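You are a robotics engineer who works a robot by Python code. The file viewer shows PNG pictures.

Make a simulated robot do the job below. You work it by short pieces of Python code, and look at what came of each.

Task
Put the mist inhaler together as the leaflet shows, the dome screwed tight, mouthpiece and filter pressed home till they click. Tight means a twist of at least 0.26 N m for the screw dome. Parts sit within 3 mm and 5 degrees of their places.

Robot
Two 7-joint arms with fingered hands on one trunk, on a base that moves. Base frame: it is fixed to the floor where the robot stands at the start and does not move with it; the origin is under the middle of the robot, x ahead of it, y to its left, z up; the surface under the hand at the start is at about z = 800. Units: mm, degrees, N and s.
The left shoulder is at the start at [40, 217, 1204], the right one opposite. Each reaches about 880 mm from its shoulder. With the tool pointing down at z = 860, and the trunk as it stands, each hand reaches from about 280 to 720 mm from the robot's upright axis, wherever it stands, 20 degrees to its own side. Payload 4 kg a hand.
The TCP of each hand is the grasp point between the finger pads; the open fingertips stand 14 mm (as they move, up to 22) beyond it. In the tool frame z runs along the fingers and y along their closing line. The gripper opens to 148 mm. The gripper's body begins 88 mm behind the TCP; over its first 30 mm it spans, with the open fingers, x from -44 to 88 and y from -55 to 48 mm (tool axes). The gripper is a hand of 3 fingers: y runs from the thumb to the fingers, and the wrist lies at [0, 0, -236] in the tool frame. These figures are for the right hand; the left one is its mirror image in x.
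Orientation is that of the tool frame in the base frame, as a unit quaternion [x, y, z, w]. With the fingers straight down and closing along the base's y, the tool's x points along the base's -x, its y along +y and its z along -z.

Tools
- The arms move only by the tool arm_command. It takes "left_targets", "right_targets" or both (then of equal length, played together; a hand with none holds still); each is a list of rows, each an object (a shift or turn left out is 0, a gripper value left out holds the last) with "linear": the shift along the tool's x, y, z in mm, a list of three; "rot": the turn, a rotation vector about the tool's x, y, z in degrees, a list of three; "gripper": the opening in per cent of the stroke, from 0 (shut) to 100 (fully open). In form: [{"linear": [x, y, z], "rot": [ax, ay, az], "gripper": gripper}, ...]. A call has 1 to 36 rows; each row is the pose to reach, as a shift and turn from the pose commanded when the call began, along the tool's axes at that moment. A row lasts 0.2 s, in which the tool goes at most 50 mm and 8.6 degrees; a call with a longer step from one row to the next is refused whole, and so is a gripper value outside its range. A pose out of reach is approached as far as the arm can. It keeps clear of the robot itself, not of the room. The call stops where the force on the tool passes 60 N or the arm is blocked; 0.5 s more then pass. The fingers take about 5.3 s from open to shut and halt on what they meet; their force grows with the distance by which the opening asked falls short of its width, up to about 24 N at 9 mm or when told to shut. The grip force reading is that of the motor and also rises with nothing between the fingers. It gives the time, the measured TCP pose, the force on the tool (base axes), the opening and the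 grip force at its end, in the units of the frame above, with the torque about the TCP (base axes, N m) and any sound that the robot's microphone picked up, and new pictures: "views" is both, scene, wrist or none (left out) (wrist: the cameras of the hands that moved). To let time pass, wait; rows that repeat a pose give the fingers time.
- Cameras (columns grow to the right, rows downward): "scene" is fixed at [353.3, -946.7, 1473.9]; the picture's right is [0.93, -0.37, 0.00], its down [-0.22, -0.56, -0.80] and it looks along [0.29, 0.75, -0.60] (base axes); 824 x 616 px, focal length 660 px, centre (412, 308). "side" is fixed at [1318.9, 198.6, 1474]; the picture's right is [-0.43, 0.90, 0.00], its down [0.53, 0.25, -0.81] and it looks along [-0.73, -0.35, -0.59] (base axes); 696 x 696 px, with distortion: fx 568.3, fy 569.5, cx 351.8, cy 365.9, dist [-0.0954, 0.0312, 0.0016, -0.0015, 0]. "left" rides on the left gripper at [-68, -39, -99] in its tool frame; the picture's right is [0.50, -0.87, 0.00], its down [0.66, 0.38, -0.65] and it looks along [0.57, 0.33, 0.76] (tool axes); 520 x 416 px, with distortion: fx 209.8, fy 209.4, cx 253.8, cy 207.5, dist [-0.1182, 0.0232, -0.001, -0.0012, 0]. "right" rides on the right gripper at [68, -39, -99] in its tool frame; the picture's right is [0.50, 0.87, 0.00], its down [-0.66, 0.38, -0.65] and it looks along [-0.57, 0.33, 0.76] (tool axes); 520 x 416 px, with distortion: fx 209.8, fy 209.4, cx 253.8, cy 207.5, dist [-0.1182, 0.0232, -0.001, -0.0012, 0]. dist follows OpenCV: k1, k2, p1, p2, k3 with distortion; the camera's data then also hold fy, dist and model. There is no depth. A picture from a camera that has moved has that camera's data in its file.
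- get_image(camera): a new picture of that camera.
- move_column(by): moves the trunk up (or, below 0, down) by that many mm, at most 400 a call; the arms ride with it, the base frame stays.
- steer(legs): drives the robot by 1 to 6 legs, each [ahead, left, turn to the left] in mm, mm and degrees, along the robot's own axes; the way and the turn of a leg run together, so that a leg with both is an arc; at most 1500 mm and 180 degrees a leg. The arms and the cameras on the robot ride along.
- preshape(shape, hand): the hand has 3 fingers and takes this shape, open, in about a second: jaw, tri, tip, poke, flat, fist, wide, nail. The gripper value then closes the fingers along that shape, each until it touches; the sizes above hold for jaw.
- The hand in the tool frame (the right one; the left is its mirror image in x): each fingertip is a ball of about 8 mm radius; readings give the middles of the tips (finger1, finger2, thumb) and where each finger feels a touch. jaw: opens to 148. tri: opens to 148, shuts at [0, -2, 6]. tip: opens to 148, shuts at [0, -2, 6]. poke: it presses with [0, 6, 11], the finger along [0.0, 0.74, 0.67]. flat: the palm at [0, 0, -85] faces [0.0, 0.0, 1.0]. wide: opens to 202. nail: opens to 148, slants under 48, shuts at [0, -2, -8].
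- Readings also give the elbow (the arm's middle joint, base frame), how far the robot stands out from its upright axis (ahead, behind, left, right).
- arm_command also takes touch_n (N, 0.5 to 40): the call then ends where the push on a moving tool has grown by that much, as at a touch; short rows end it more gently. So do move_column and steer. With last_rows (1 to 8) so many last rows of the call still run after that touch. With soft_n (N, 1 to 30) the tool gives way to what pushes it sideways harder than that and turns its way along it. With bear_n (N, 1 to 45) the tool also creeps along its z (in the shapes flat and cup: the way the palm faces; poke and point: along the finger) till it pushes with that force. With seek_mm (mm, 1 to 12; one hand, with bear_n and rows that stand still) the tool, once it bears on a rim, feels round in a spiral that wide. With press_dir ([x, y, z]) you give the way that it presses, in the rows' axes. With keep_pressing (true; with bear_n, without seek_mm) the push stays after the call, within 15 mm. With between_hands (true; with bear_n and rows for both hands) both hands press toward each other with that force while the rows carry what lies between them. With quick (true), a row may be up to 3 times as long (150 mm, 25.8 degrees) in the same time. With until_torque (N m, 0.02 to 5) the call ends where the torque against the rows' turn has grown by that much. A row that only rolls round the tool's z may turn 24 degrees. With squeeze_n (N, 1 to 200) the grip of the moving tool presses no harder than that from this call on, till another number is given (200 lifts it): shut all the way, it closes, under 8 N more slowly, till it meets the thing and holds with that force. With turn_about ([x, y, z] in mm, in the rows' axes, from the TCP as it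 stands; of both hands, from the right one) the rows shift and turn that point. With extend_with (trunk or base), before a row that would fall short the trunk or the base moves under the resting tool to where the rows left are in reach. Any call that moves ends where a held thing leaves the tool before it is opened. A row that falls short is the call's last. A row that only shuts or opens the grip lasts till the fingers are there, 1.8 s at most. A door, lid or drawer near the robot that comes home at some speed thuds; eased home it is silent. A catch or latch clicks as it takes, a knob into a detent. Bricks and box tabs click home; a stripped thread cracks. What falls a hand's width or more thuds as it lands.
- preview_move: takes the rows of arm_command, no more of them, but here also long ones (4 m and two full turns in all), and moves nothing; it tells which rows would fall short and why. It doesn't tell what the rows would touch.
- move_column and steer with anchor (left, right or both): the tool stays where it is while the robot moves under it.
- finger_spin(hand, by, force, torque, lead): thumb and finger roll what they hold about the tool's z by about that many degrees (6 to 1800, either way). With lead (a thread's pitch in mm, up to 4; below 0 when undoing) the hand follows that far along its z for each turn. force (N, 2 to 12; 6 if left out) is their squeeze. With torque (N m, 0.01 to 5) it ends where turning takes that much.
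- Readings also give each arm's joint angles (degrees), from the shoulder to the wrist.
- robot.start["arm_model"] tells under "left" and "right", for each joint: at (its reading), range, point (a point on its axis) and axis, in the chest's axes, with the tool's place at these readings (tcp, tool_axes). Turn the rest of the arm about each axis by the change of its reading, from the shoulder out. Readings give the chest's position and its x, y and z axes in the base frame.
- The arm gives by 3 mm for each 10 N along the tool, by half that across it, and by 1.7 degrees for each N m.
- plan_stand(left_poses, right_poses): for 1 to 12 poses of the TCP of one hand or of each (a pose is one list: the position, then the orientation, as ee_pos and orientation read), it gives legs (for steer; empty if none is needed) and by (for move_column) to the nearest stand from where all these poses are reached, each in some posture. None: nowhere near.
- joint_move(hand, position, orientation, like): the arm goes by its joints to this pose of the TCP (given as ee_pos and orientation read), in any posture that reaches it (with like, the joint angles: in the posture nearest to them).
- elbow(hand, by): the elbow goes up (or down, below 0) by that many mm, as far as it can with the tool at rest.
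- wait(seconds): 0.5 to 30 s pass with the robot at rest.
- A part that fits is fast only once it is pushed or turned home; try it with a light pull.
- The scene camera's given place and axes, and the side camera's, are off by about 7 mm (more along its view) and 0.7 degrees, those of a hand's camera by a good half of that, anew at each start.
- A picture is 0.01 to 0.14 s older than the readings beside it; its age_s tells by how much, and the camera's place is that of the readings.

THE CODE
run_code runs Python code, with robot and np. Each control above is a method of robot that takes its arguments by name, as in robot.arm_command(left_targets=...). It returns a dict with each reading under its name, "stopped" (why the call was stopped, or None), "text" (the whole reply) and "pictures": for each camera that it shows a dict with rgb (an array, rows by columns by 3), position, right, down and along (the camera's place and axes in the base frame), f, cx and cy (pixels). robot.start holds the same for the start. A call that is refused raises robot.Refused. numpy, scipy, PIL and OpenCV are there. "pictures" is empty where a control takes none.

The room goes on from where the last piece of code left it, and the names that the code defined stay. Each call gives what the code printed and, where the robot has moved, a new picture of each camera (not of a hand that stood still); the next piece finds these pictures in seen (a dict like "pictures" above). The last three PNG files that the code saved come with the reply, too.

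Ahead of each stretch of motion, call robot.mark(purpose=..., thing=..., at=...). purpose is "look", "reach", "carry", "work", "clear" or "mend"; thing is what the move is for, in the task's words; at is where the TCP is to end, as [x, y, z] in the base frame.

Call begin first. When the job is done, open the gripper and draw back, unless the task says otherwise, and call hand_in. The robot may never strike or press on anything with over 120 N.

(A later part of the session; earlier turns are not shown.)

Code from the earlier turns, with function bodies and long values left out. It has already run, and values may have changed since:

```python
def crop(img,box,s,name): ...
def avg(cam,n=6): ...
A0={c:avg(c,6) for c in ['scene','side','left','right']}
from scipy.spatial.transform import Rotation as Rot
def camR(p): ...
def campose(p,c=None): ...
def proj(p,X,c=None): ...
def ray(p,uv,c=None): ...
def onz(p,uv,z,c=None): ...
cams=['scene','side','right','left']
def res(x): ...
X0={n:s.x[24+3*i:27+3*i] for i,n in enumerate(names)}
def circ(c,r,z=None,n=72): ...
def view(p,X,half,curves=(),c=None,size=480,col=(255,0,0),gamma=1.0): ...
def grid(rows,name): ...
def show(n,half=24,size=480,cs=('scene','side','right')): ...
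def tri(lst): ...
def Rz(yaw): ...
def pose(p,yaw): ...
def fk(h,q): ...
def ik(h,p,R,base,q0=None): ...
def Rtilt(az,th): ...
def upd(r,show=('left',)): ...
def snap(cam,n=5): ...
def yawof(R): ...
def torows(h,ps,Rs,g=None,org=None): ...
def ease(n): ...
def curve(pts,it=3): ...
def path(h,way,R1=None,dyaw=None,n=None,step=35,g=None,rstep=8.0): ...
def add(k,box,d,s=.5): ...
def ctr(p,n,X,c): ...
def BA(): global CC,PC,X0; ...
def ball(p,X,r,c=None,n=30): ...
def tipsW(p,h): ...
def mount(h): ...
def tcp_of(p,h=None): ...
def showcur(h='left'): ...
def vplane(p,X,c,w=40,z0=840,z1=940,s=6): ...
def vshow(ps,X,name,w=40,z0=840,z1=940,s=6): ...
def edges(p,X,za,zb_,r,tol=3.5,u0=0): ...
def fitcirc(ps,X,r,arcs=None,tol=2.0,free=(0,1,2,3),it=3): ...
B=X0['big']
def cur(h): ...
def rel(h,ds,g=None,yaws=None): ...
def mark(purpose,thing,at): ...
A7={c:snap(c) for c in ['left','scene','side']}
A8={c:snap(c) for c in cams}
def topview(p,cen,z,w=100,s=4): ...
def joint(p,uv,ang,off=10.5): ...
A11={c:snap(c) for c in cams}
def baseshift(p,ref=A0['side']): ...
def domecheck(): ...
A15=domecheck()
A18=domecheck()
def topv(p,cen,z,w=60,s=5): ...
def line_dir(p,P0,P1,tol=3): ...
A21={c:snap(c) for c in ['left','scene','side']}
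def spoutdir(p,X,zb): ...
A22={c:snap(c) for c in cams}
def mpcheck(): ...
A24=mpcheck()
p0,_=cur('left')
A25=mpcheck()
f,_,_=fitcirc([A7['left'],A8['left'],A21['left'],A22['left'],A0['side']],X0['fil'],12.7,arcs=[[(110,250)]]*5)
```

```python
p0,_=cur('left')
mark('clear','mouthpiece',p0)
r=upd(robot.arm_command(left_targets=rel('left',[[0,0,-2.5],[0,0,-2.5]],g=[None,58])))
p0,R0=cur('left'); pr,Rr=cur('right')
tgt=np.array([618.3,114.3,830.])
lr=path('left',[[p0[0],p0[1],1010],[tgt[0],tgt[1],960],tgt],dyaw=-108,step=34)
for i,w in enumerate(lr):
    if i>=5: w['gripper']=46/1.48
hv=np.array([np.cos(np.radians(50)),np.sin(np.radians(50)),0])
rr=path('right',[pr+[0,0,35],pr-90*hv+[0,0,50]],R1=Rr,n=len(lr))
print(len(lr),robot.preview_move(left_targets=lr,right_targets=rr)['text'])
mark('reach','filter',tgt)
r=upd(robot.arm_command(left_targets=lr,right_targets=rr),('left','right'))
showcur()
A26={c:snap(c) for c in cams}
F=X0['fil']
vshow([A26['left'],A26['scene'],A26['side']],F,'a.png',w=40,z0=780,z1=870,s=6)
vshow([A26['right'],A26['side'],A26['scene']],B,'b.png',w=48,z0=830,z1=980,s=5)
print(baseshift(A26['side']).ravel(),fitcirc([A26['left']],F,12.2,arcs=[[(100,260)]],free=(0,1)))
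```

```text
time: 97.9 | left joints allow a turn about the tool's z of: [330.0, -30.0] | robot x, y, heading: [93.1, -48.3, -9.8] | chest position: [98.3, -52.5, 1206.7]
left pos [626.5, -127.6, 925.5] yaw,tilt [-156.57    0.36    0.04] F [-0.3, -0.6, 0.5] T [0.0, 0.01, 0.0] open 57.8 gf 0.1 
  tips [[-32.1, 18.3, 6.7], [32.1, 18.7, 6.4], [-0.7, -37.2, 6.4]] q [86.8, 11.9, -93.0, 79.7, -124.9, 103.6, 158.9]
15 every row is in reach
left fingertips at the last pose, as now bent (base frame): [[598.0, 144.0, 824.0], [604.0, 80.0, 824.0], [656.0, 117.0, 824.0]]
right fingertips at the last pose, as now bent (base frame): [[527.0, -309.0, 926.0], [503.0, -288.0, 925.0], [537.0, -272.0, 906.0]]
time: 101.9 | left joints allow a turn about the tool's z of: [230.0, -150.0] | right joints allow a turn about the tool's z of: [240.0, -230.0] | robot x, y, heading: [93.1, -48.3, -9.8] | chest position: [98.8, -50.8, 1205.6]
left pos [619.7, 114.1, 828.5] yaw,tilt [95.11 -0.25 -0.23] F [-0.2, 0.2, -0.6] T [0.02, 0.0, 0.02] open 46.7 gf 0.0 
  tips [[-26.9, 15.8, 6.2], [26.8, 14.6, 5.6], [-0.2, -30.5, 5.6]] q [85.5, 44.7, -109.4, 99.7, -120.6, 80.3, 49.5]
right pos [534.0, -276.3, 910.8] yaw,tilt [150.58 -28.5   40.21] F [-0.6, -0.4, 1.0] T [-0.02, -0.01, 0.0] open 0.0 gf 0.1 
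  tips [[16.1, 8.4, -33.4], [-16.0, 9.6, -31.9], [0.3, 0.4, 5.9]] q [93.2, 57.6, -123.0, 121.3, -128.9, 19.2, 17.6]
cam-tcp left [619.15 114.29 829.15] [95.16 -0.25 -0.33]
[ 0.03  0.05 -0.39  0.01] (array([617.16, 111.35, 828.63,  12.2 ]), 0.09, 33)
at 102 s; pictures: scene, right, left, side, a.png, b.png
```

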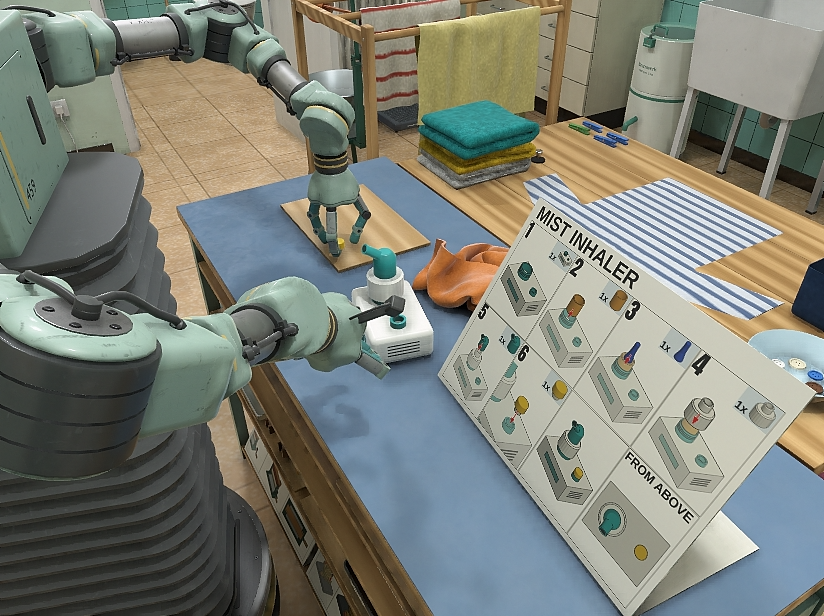

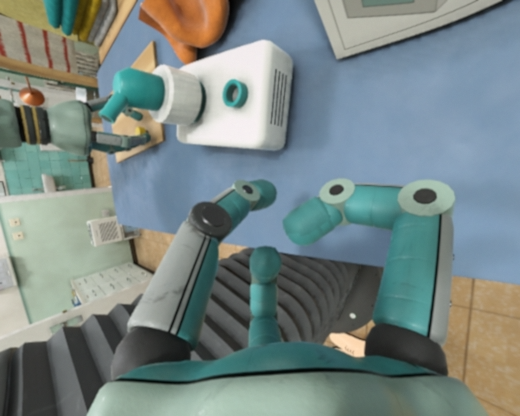

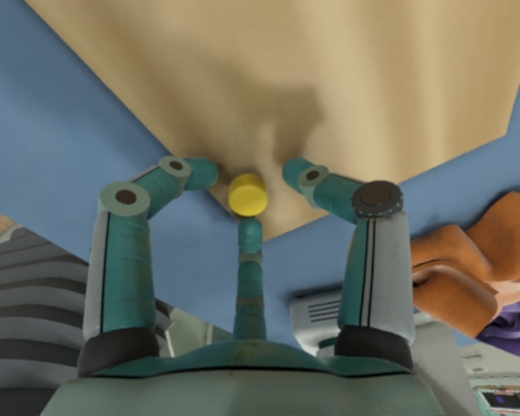

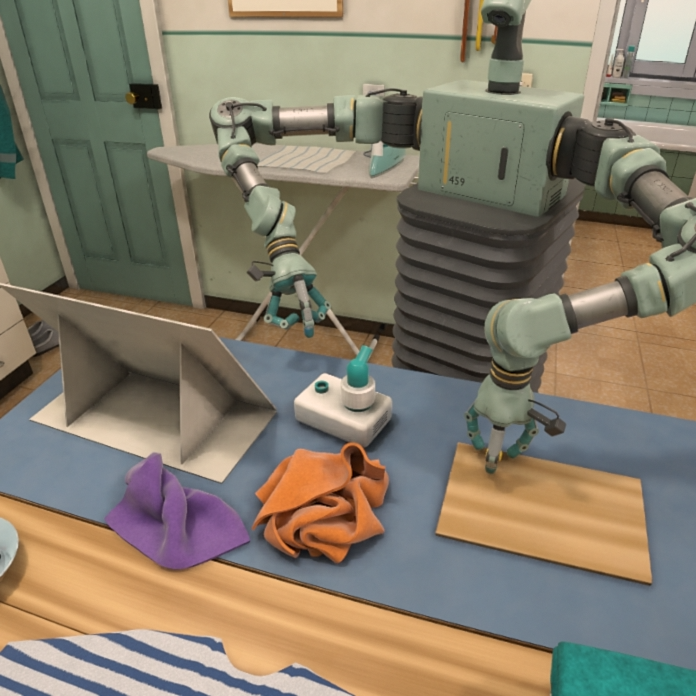

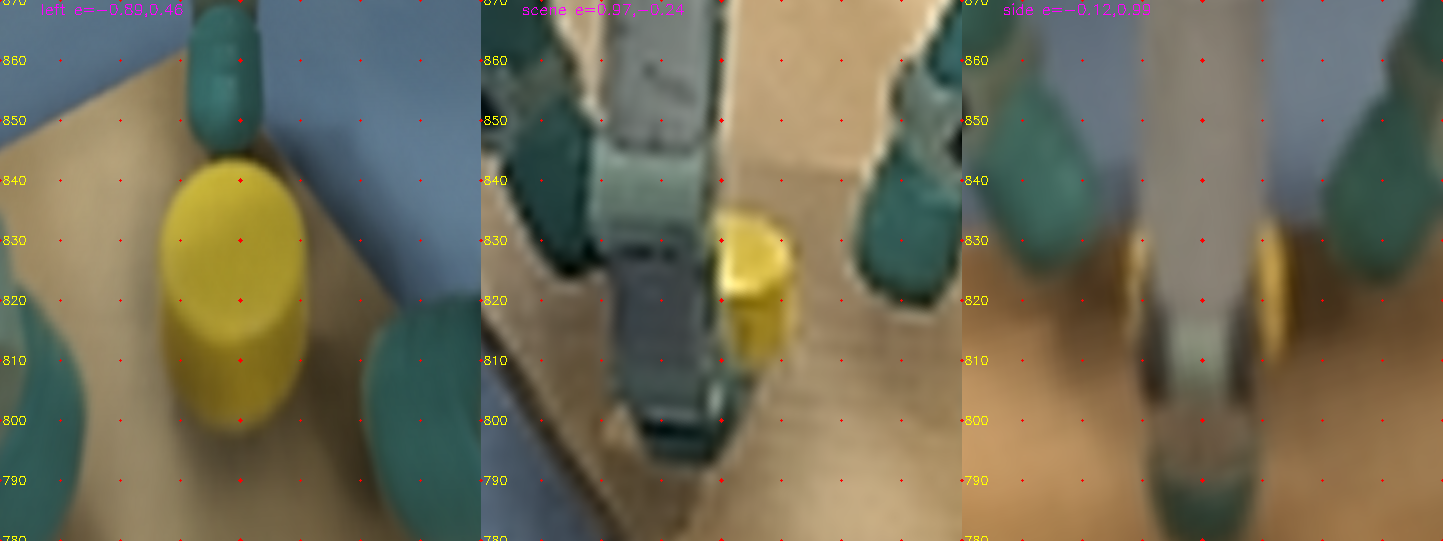

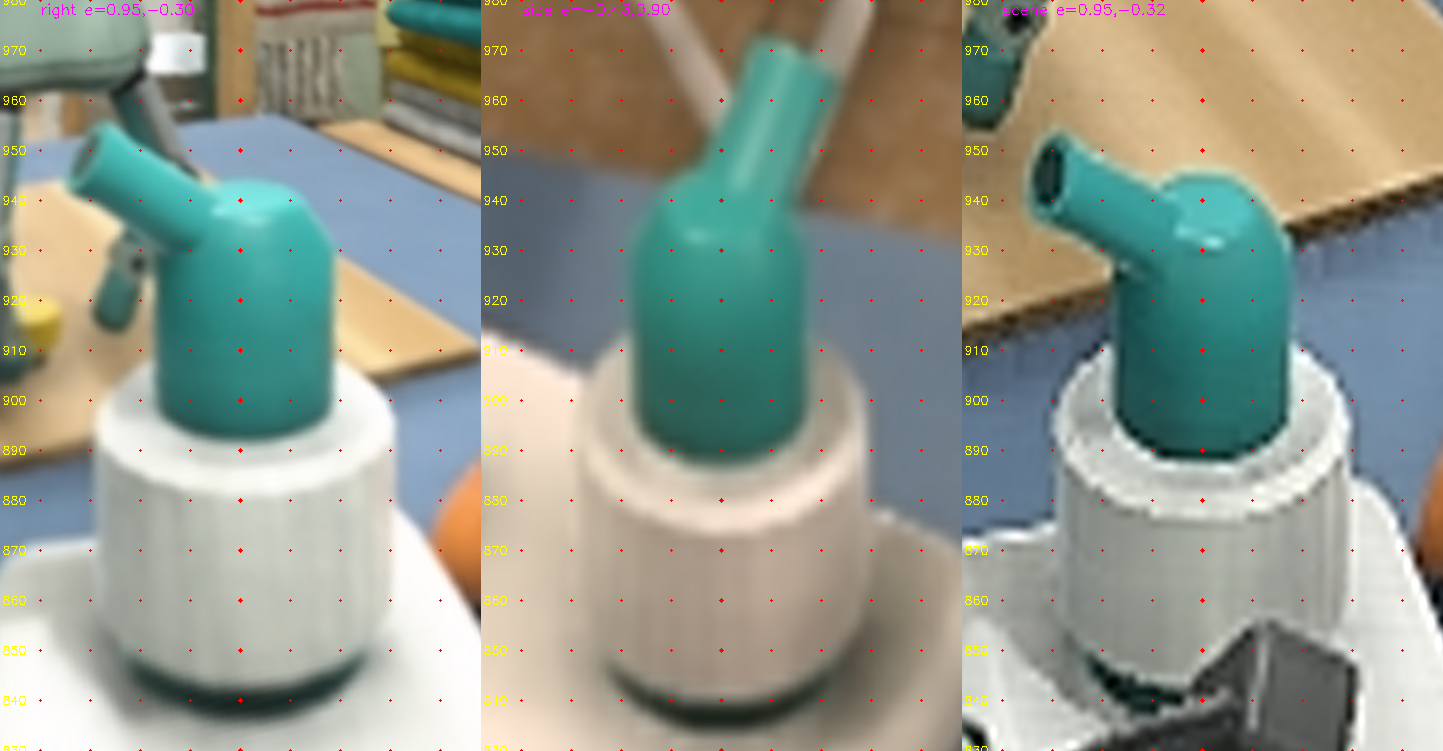

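```python
p0,_=cur('left')
mark('reach','filter',p0+[-1.8,-.6,.3])
r=upd(robot.arm_command(left_targets=rel('left',[[-1.8,-.6,.3]]*2,g=[38,0]),squeeze_n=18))
showcur()
A27={c:snap(c) for c in ['left','scene','side']}
vshow([A27['left'],A27['scene'],A27['side']],F,'a.png',w=40,z0=780,z1=870,s=6)
print(fitcirc([A27['left']],[617.2,111.4,828.6],12.2,arcs=[[(100,260)]],free=(0,1)))
```

```text
time: 103.9 | left joints allow a turn about the tool's z of: [230.0, -150.0] | robot x, y, heading: [93.1, -48.3, -9.8] | chest position: [98.9, -50.8, 1205.6]
left pos [618.0, 113.6, 830.6] yaw,tilt [95.11 -0.25 -0.23] F [0.3, 0.1, -0.3] T [-0.02, 0.02, 0.02] open 22.4 gf 17.9 
  tips [[-14.7, 9.1, 5.1], [14.5, 8.1, 5.2], [0.0, -17.6, 4.7]] q [85.6, 44.7, -109.4, 100.1, -120.7, 80.5, 49.7]
   left_touch: [[-11.7, 5.7, 5.4], [9.8, 6.3, 4.6], [0.2, -11.5, 5.1]]
cam-tcp left [617.69 113.34 830.36] [95.16 -0.3  -0.33]
(array([617.13, 111.42, 828.6 ,  12.2 ]), 0.09, 33)
at 104 s; pictures: scene, left, side, a.png
```

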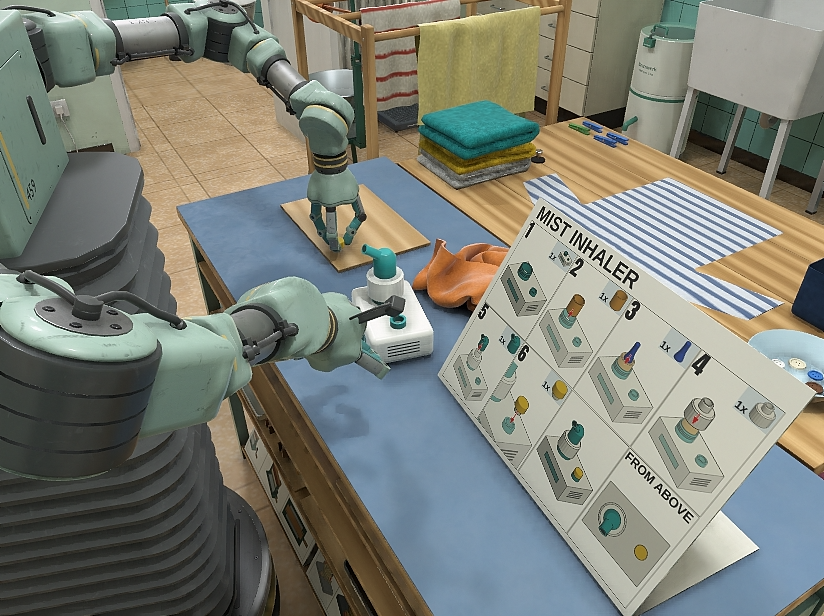

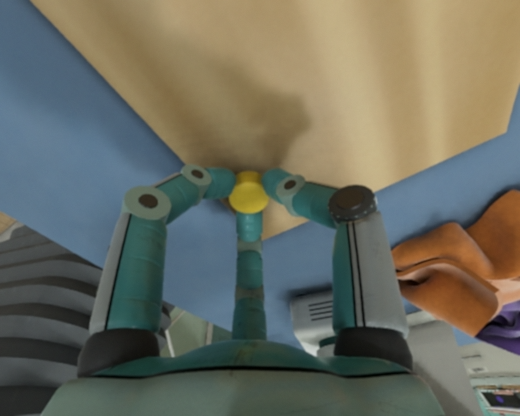

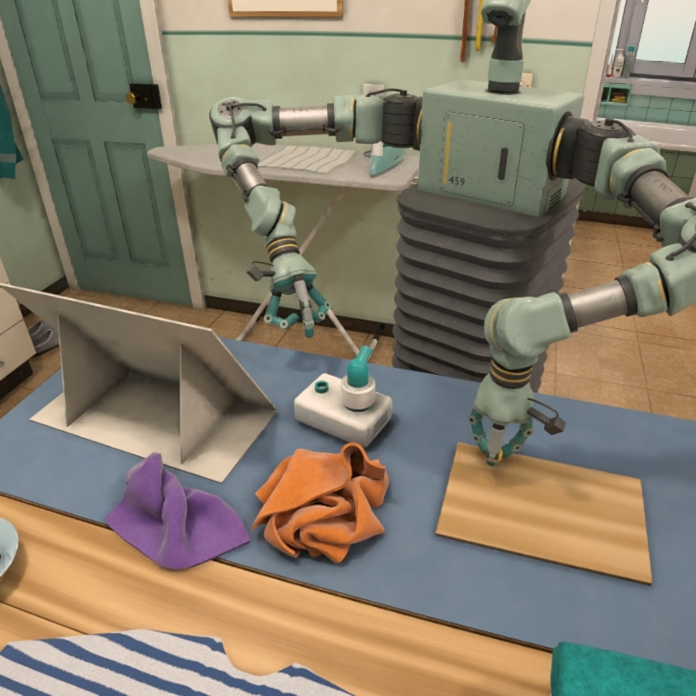

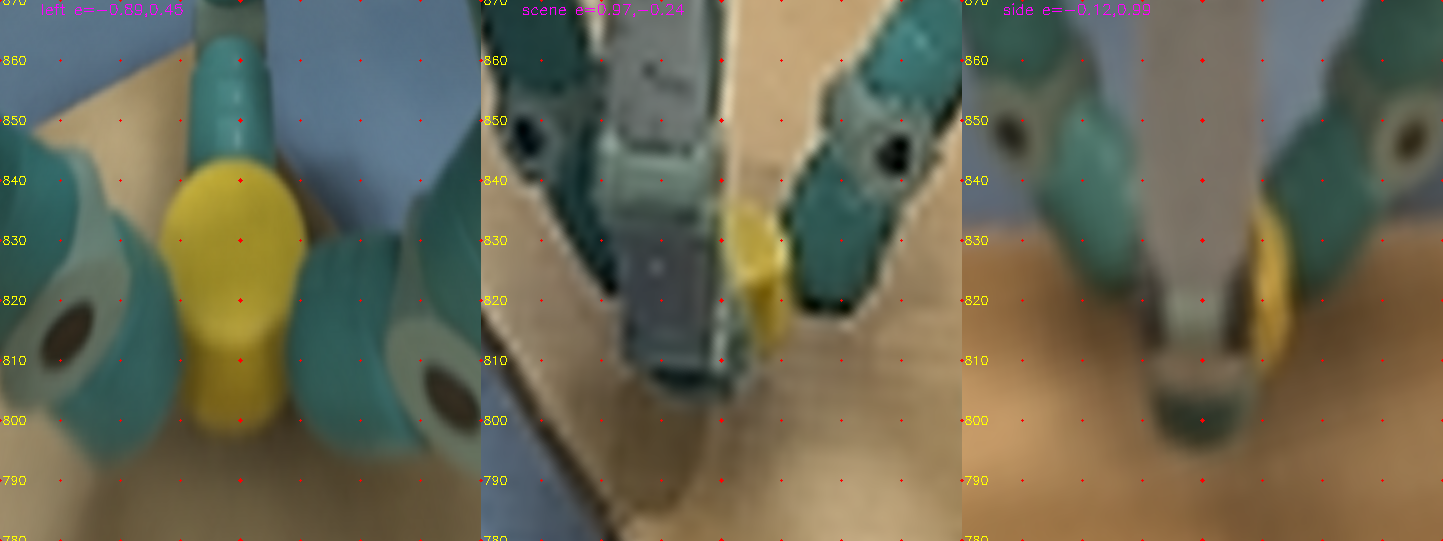

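```python
p0,R0=cur('left'); Sm=X0['small']
tgt=np.array([621.6,-202.4,893.5])
rows=path('left',[[p0[0],p0[1],910],[619,-20,1010],[621,-165,1015],[tgt[0],tgt[1]-2,990],tgt],dyaw=-yawof(R0),step=34)
ob=np.vstack([circ(B,30,z,24) for z in(865,880,897)]+[circ(B,17.5,z,16) for z in(910,925,940)]+[circ([B[0]-d,B[1]+d/10],11,940+d/2,12) for d in(10,20,30)])
mn=[]
for w in rows:
    P_=p0+R0.apply(w['linear']); R_=R0*Rot.from_rotvec(np.radians(w['rot']))
    sp=[([0,0,12],16),([-68,-39,-99],20),([0,0,-140],60)]+[([r_*np.cos(a),r_*np.sin(a),z],q) for a in np.radians([30,150,270]) for r_,z,q in[(17,6,9),(33,-14,11),(48,-47,14),(40,-88,16)]]
    mn.append(min(np.linalg.norm(ob-(P_+R_.apply(c)),axis=1).min()-q for c,q in sp))
print(np.round(mn)); pv=robot.preview_move(left_targets=rows)['text']; print(pv)
if min(mn)>12 and 'every row' in pv:
    mark('carry','filter',tgt)
    r=upd(robot.arm_command(left_targets=rows))
    showcur()
    A28={c:snap(c) for c in cams}
    vshow([A28['left'],A28['right'],A28['side'],A28['scene']],Sm,'a.png',w=24,z0=830,z1=910,s=8)
```

```text
[157. 161. 160. 145. 131. 114.  96.  72.  50.  35.  32.  40.  49.  42.  32.  29.  24.]
every row is in reach
left fingertips at the last pose, as now bent (base frame): [[638.0, -194.0, 888.0], [609.0, -195.0, 888.0], [623.0, -220.0, 888.0]]
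time: 107.9 | left joints allow a turn about the tool's z of: [130.0, -220.0] | robot x, y, heading: [93.1, -48.3, -9.8] | chest position: [97.9, -53.5, 1207.8]
left pos [623.4, -205.1, 893.4] yaw,tilt [ 0.11  0.11 -0.  ] F [0.3, 0.3, 0.2] T [0.04, 0.0, 0.01] open 21.9 gf 17.9 
  tips [[-16.5, 8.8, 4.5], [14.5, 8.1, 5.2], [0.0, -17.6, 4.7]] q [91.9, -2.7, -110.5, 64.4, -104.1, 85.6, -39.5]
   left_touch: [[-12.3, 5.6, 5.0], [9.8, 4.9, 5.7], [0.6, -12.1, 5.4]]
cam-tcp left [ 622.93 -204.67  892.77] [ 0.12  0.04 -0.01]
at 108 s; pictures: scene, left, side, a.png
```

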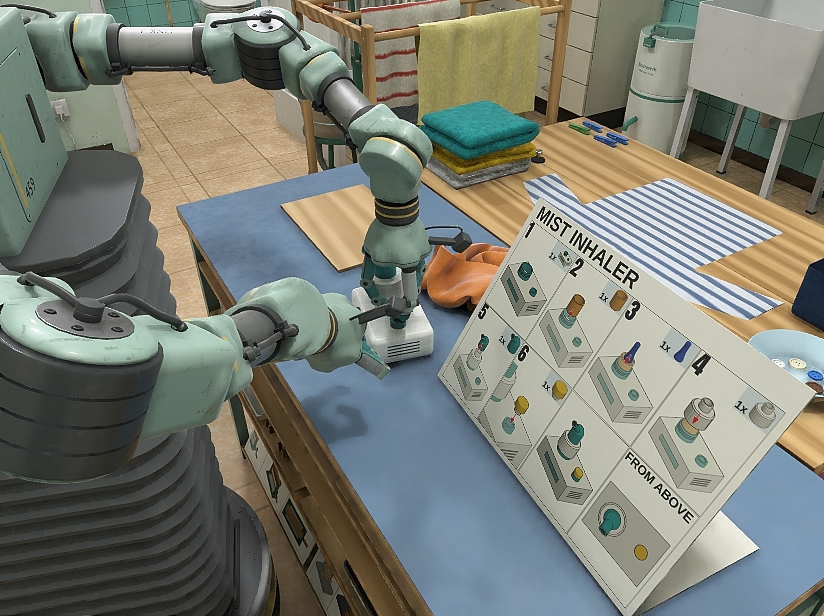

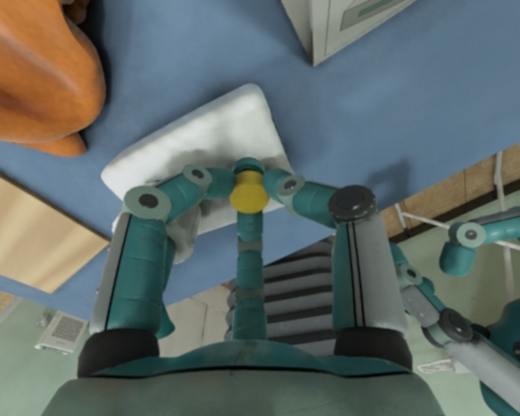

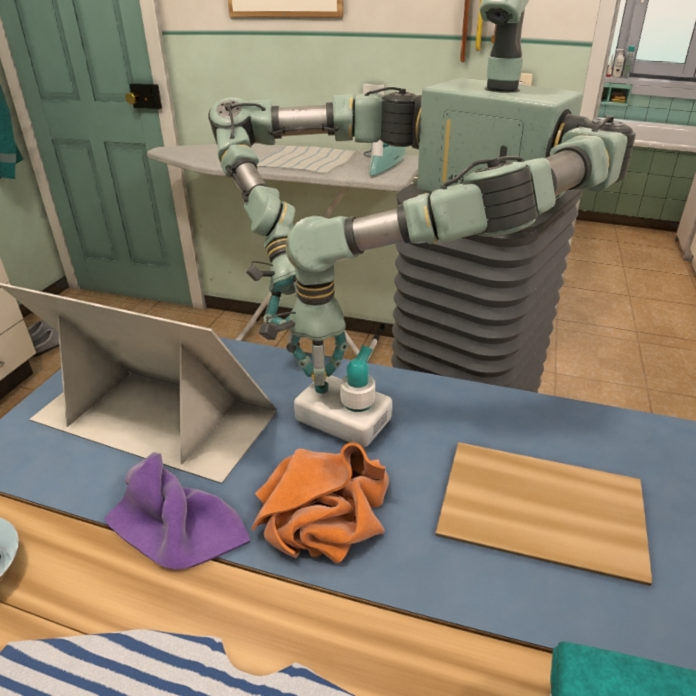

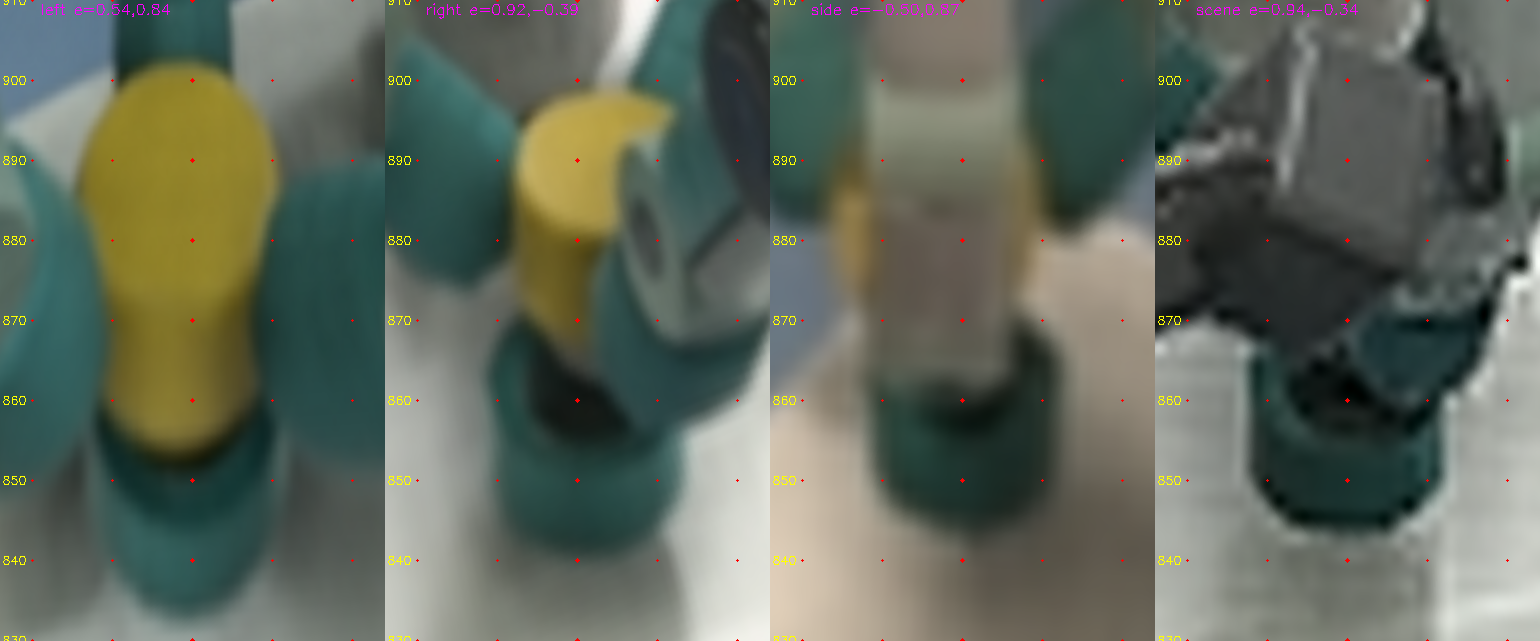

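```python
p0,_=cur('left')
zs=np.cumsum([.5,1,1.5,1.2,1.2,1.2,1.5,1.5,1.5,1.5,1.2,1.2])
mark('carry','filter',p0+[-2.6,2.8,-14])
r=upd(robot.arm_command(left_targets=rel('left',[[-2.6,2.8,-z] for z in zs]),touch_n=5))
showcur()
def filcheck():
    A={c:snap(c,4) for c in cams}
    vshow([A['left'],A['right'],A['side'],A['scene']],Sm,'a.png',w=24,z0=825,z1=905,s=8); return A
A29=filcheck()
```

```text
time: 110.5 | left joints allow a turn about the tool's z of: [130.0, -220.0] | robot x, y, heading: [93.1, -48.3, -9.8] | chest position: [97.8, -53.6, 1207.8]
left pos [620.5, -200.7, 878.4] yaw,tilt [ 0.11  0.23 -0.  ] F [0.8, -1.1, 1.6] T [-0.01, 0.0, -0.03] open 21.9 gf 17.8 
  tips [[-16.5, 8.8, 4.5], [14.5, 8.1, 5.2], [0.0, -17.6, 4.7]] q [90.6, -2.4, -111.0, 64.9, -104.7, 84.4, -38.5]
   left_touch: [[-12.1, 5.7, 5.1], [9.7, 4.9, 4.5], [-0.3, -13.2, 4.7]]
cam-tcp left [ 620.08 -200.86  878.42] [0.13 0.16 0.03]
at 111 s; pictures: scene, left, side, a.png
```

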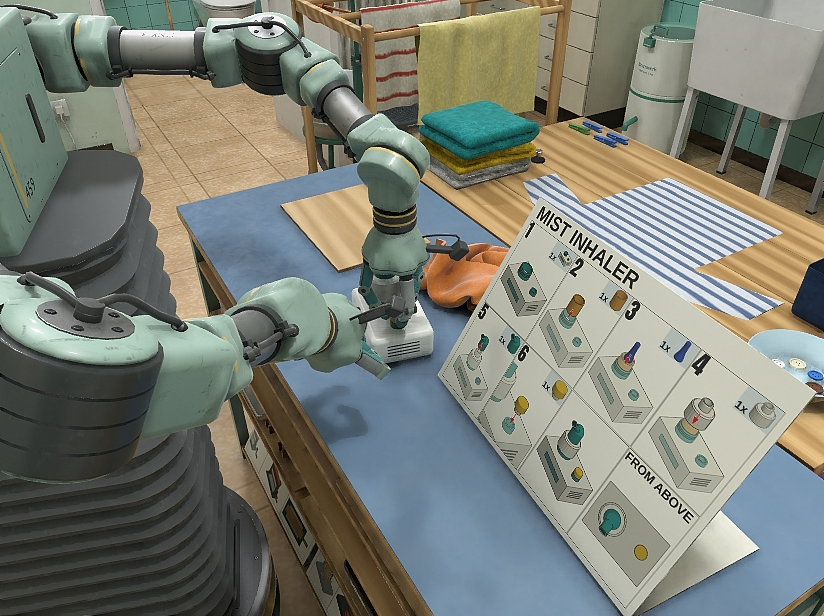

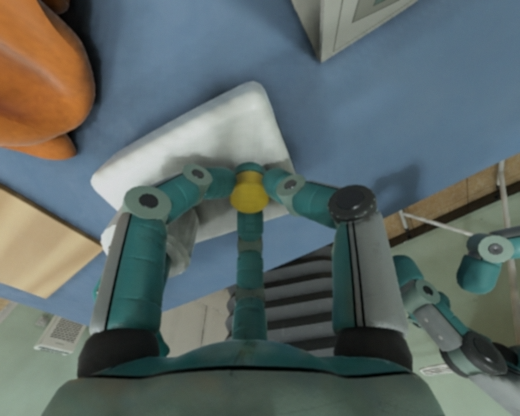

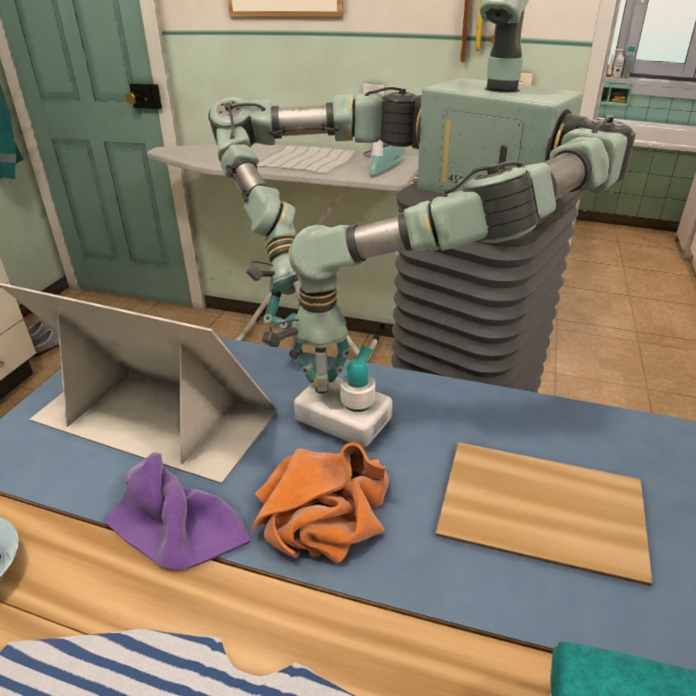

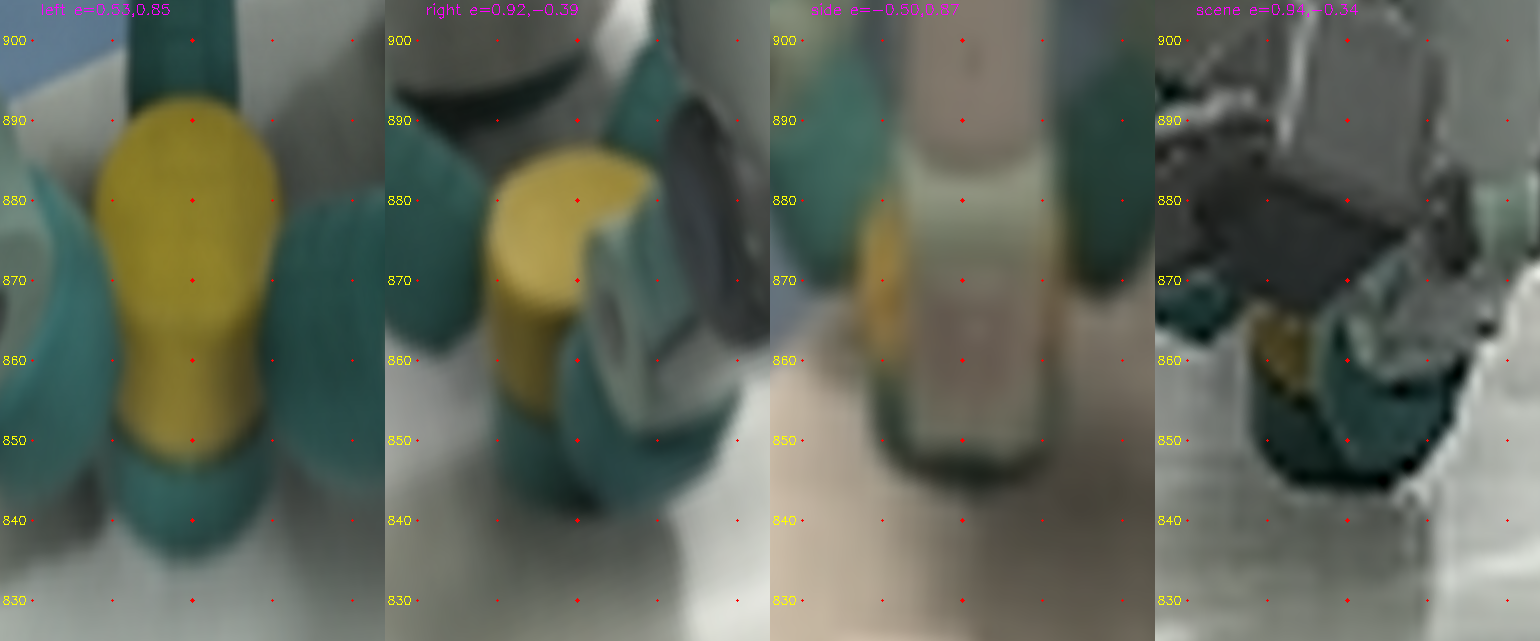

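```python
p0,_=cur('left')
mark('work','filter',p0+[0,0,-2])
r=upd(robot.arm_command(left_targets=[{'linear':[0,0,0]}]*7,bear_n=16))
showcur()
A30=filcheck(); print(baseshift(A30['side']).ravel())
```

```text
time: 112.1 | left joints allow a turn about the tool's z of: [130.0, -220.0] | robot x, y, heading: [93.1, -48.3, -9.8] | chest position: [98.1, -51.6, 1207.7] | heard: snap
left pos [620.7, -201.5, 876.2] yaw,tilt [ 0.11 -0.   -0.11] F [-0.4, 0.8, 15.7] T [-0.01, 0.01, -0.02] open 23.6 gf 17.9 
  tips [[-14.9, 9.5, 5.4], [14.5, 8.1, 5.2], [0.0, -17.6, 4.7]] q [90.1, -2.7, -111.1, 64.2, -104.8, 84.1, -38.8]
   left_mean force: [0.05, -0.51, 12.01]
   left_touch: [[-11.9, 5.9, 4.8], [10.6, 5.6, 4.9], [0.0, -11.8, 5.2]]
cam-tcp left [ 620.52 -202.01  876.05] [ 0.12 -0.07 -0.09]
[-0.34  0.05  0.08  0.  ]
at 112 s; pictures: scene, side, a.png
```

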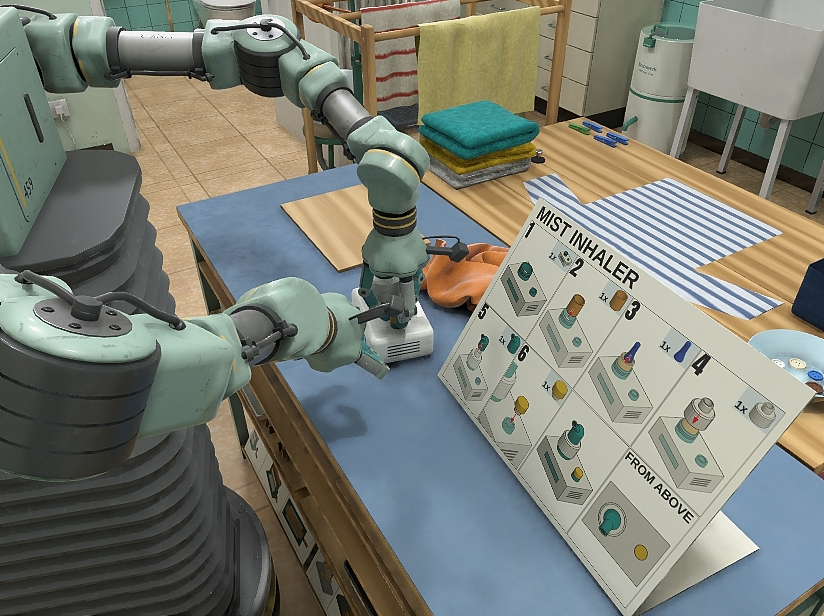

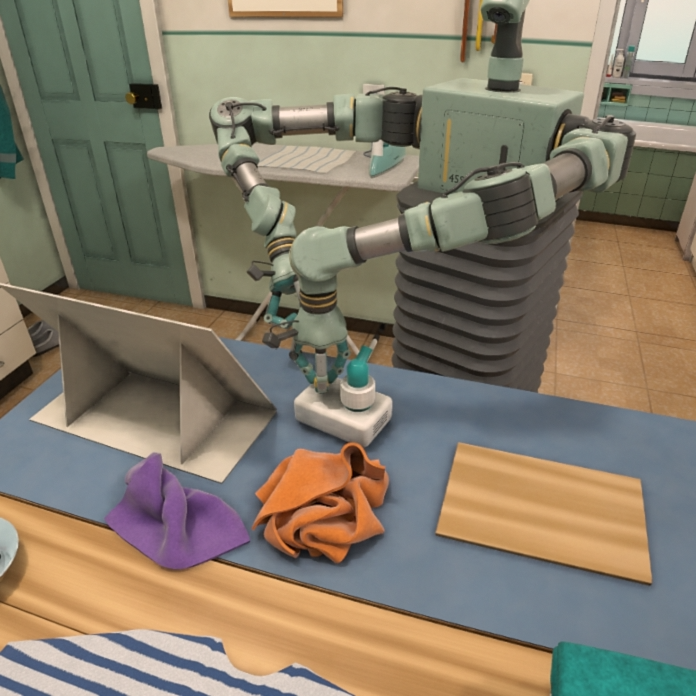

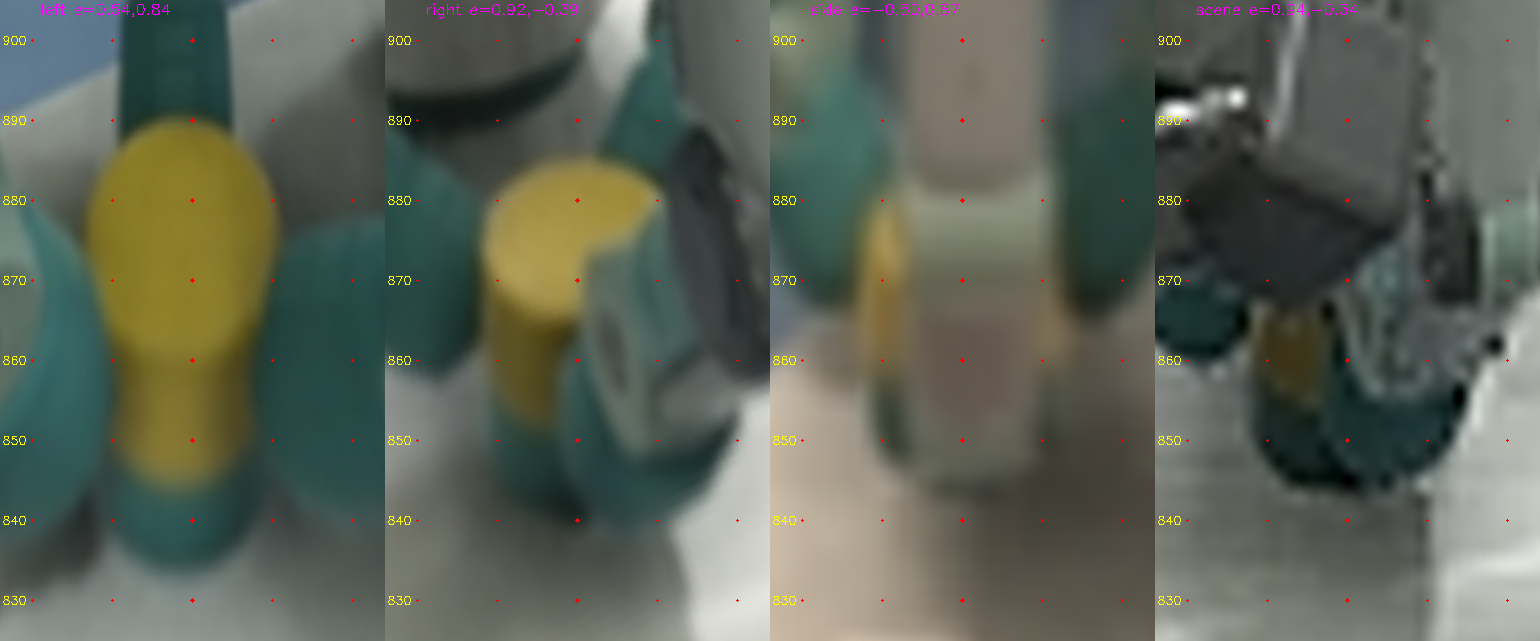

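```python
p0,_=cur('left')
mark('work','filter',p0+[0,0,2])
r=upd(robot.arm_command(left_targets=rel('left',[[0,0,z] for z in(3.5,6.8,9.2,10.7)])))
A31=filcheck(); print(baseshift(A31['side']).ravel())
```

```text
time: 113.0 | left joints allow a turn about the tool's z of: [130.0, -220.0] | robot x, y, heading: [93.1, -48.4, -9.8] | chest position: [100.1, -53.5, 1208.8]
left pos [619.8, -202.0, 877.3] yaw,tilt [-0.    0.23  0.11] F [0.7, -3.0, -0.2] T [-0.01, 0.0, -0.04] open 23.7 gf 18.0 
  tips [[-14.9, 9.5, 5.4], [14.5, 8.1, 5.2], [0.0, -18.0, 4.5]] q [90.5, -2.4, -111.1, 64.8, -104.7, 84.3, -38.7]
   left_touch: [[-10.3, 5.1, 4.3], [9.6, 4.6, 5.1], [1.0, -12.1, 5.3]]
[-0.29  0.03  0.03  0.02]
at 113 s; pictures: scene, side, a.png
```

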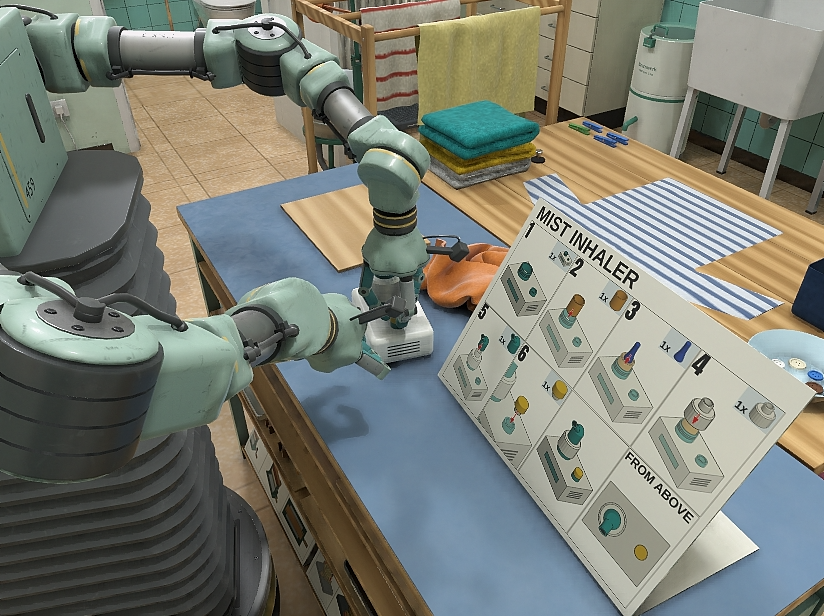

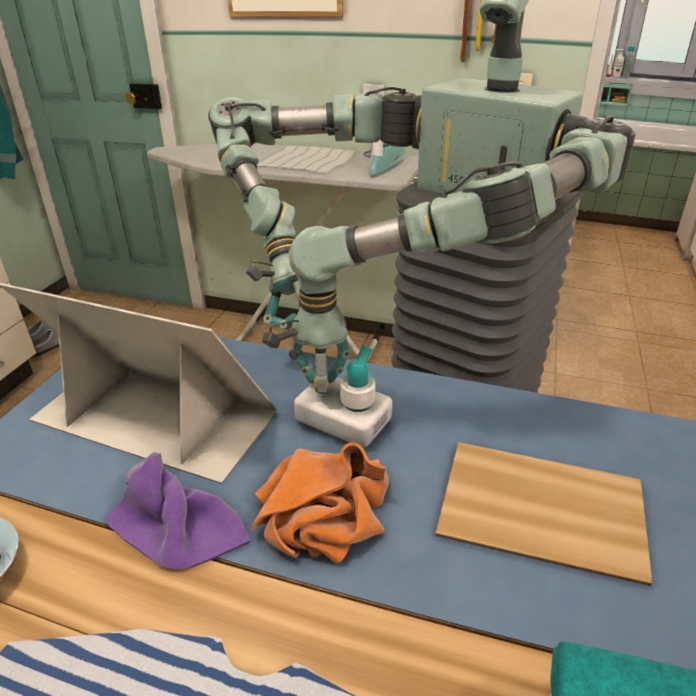

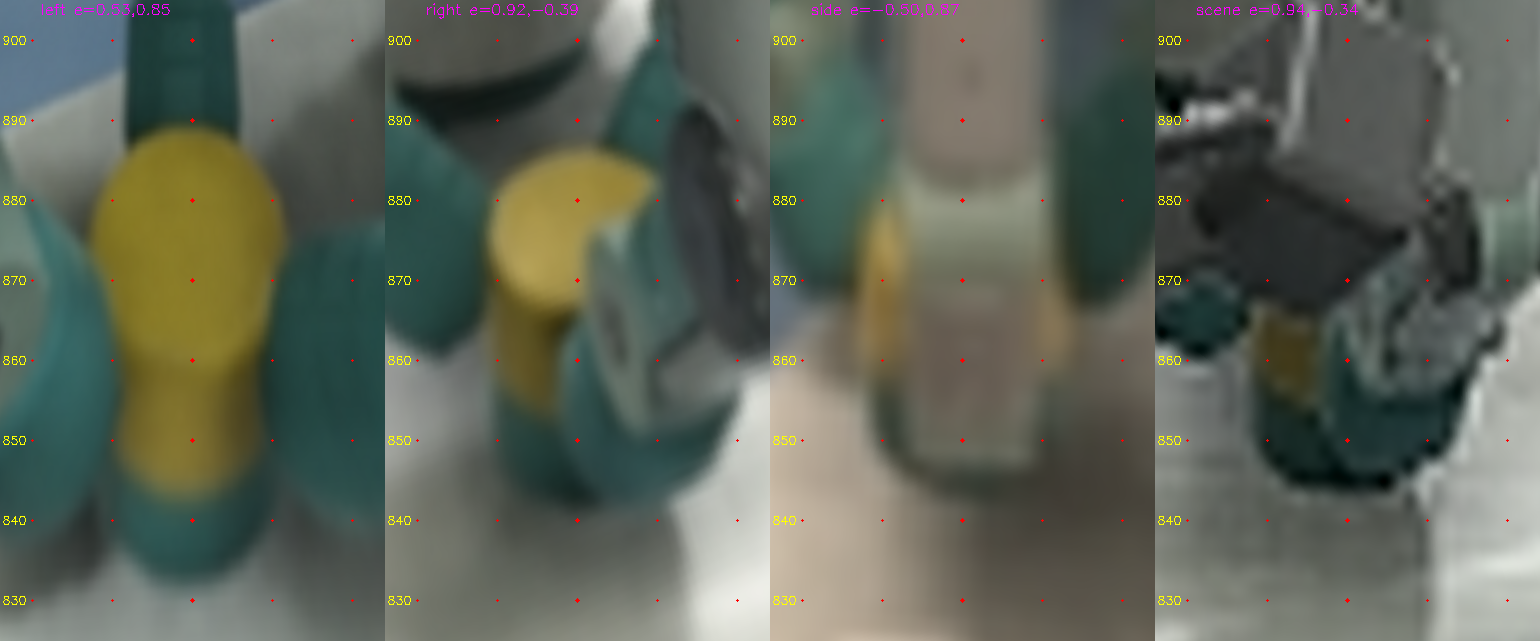

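```python
r=upd(robot.arm_command(left_targets=rel('left',[[0,-.7,1],[0,-1.,2.1]])))
A32=filcheck(); print(baseshift(A32['side']).ravel())
```

```text
time: 113.6 | left joints allow a turn about the tool's z of: [130.0, -220.0] | robot x, y, heading: [93.1, -48.4, -9.8] | chest position: [99.8, -52.6, 1207.9]
left pos [619.8, -202.0, 877.8] yaw,tilt [0.11 0.23 0.11] F [1.2, -1.6, -6.2] T [-0.01, -0.02, -0.02] open 23.6 gf 17.8 
  tips [[-16.3, 9.2, 5.6], [14.5, 8.1, 5.2], [0.0, -18.0, 4.5]] q [90.6, -2.5, -111.1, 65.0, -104.7, 84.4, -38.4]
   left_touch: [[-11.9, 5.0, 5.3], [9.6, 4.8, 5.0], [-0.3, -12.9, 5.3]]
[-0.27  0.01  0.01  0.01]
at 114 s; pictures: scene, side, a.png
```

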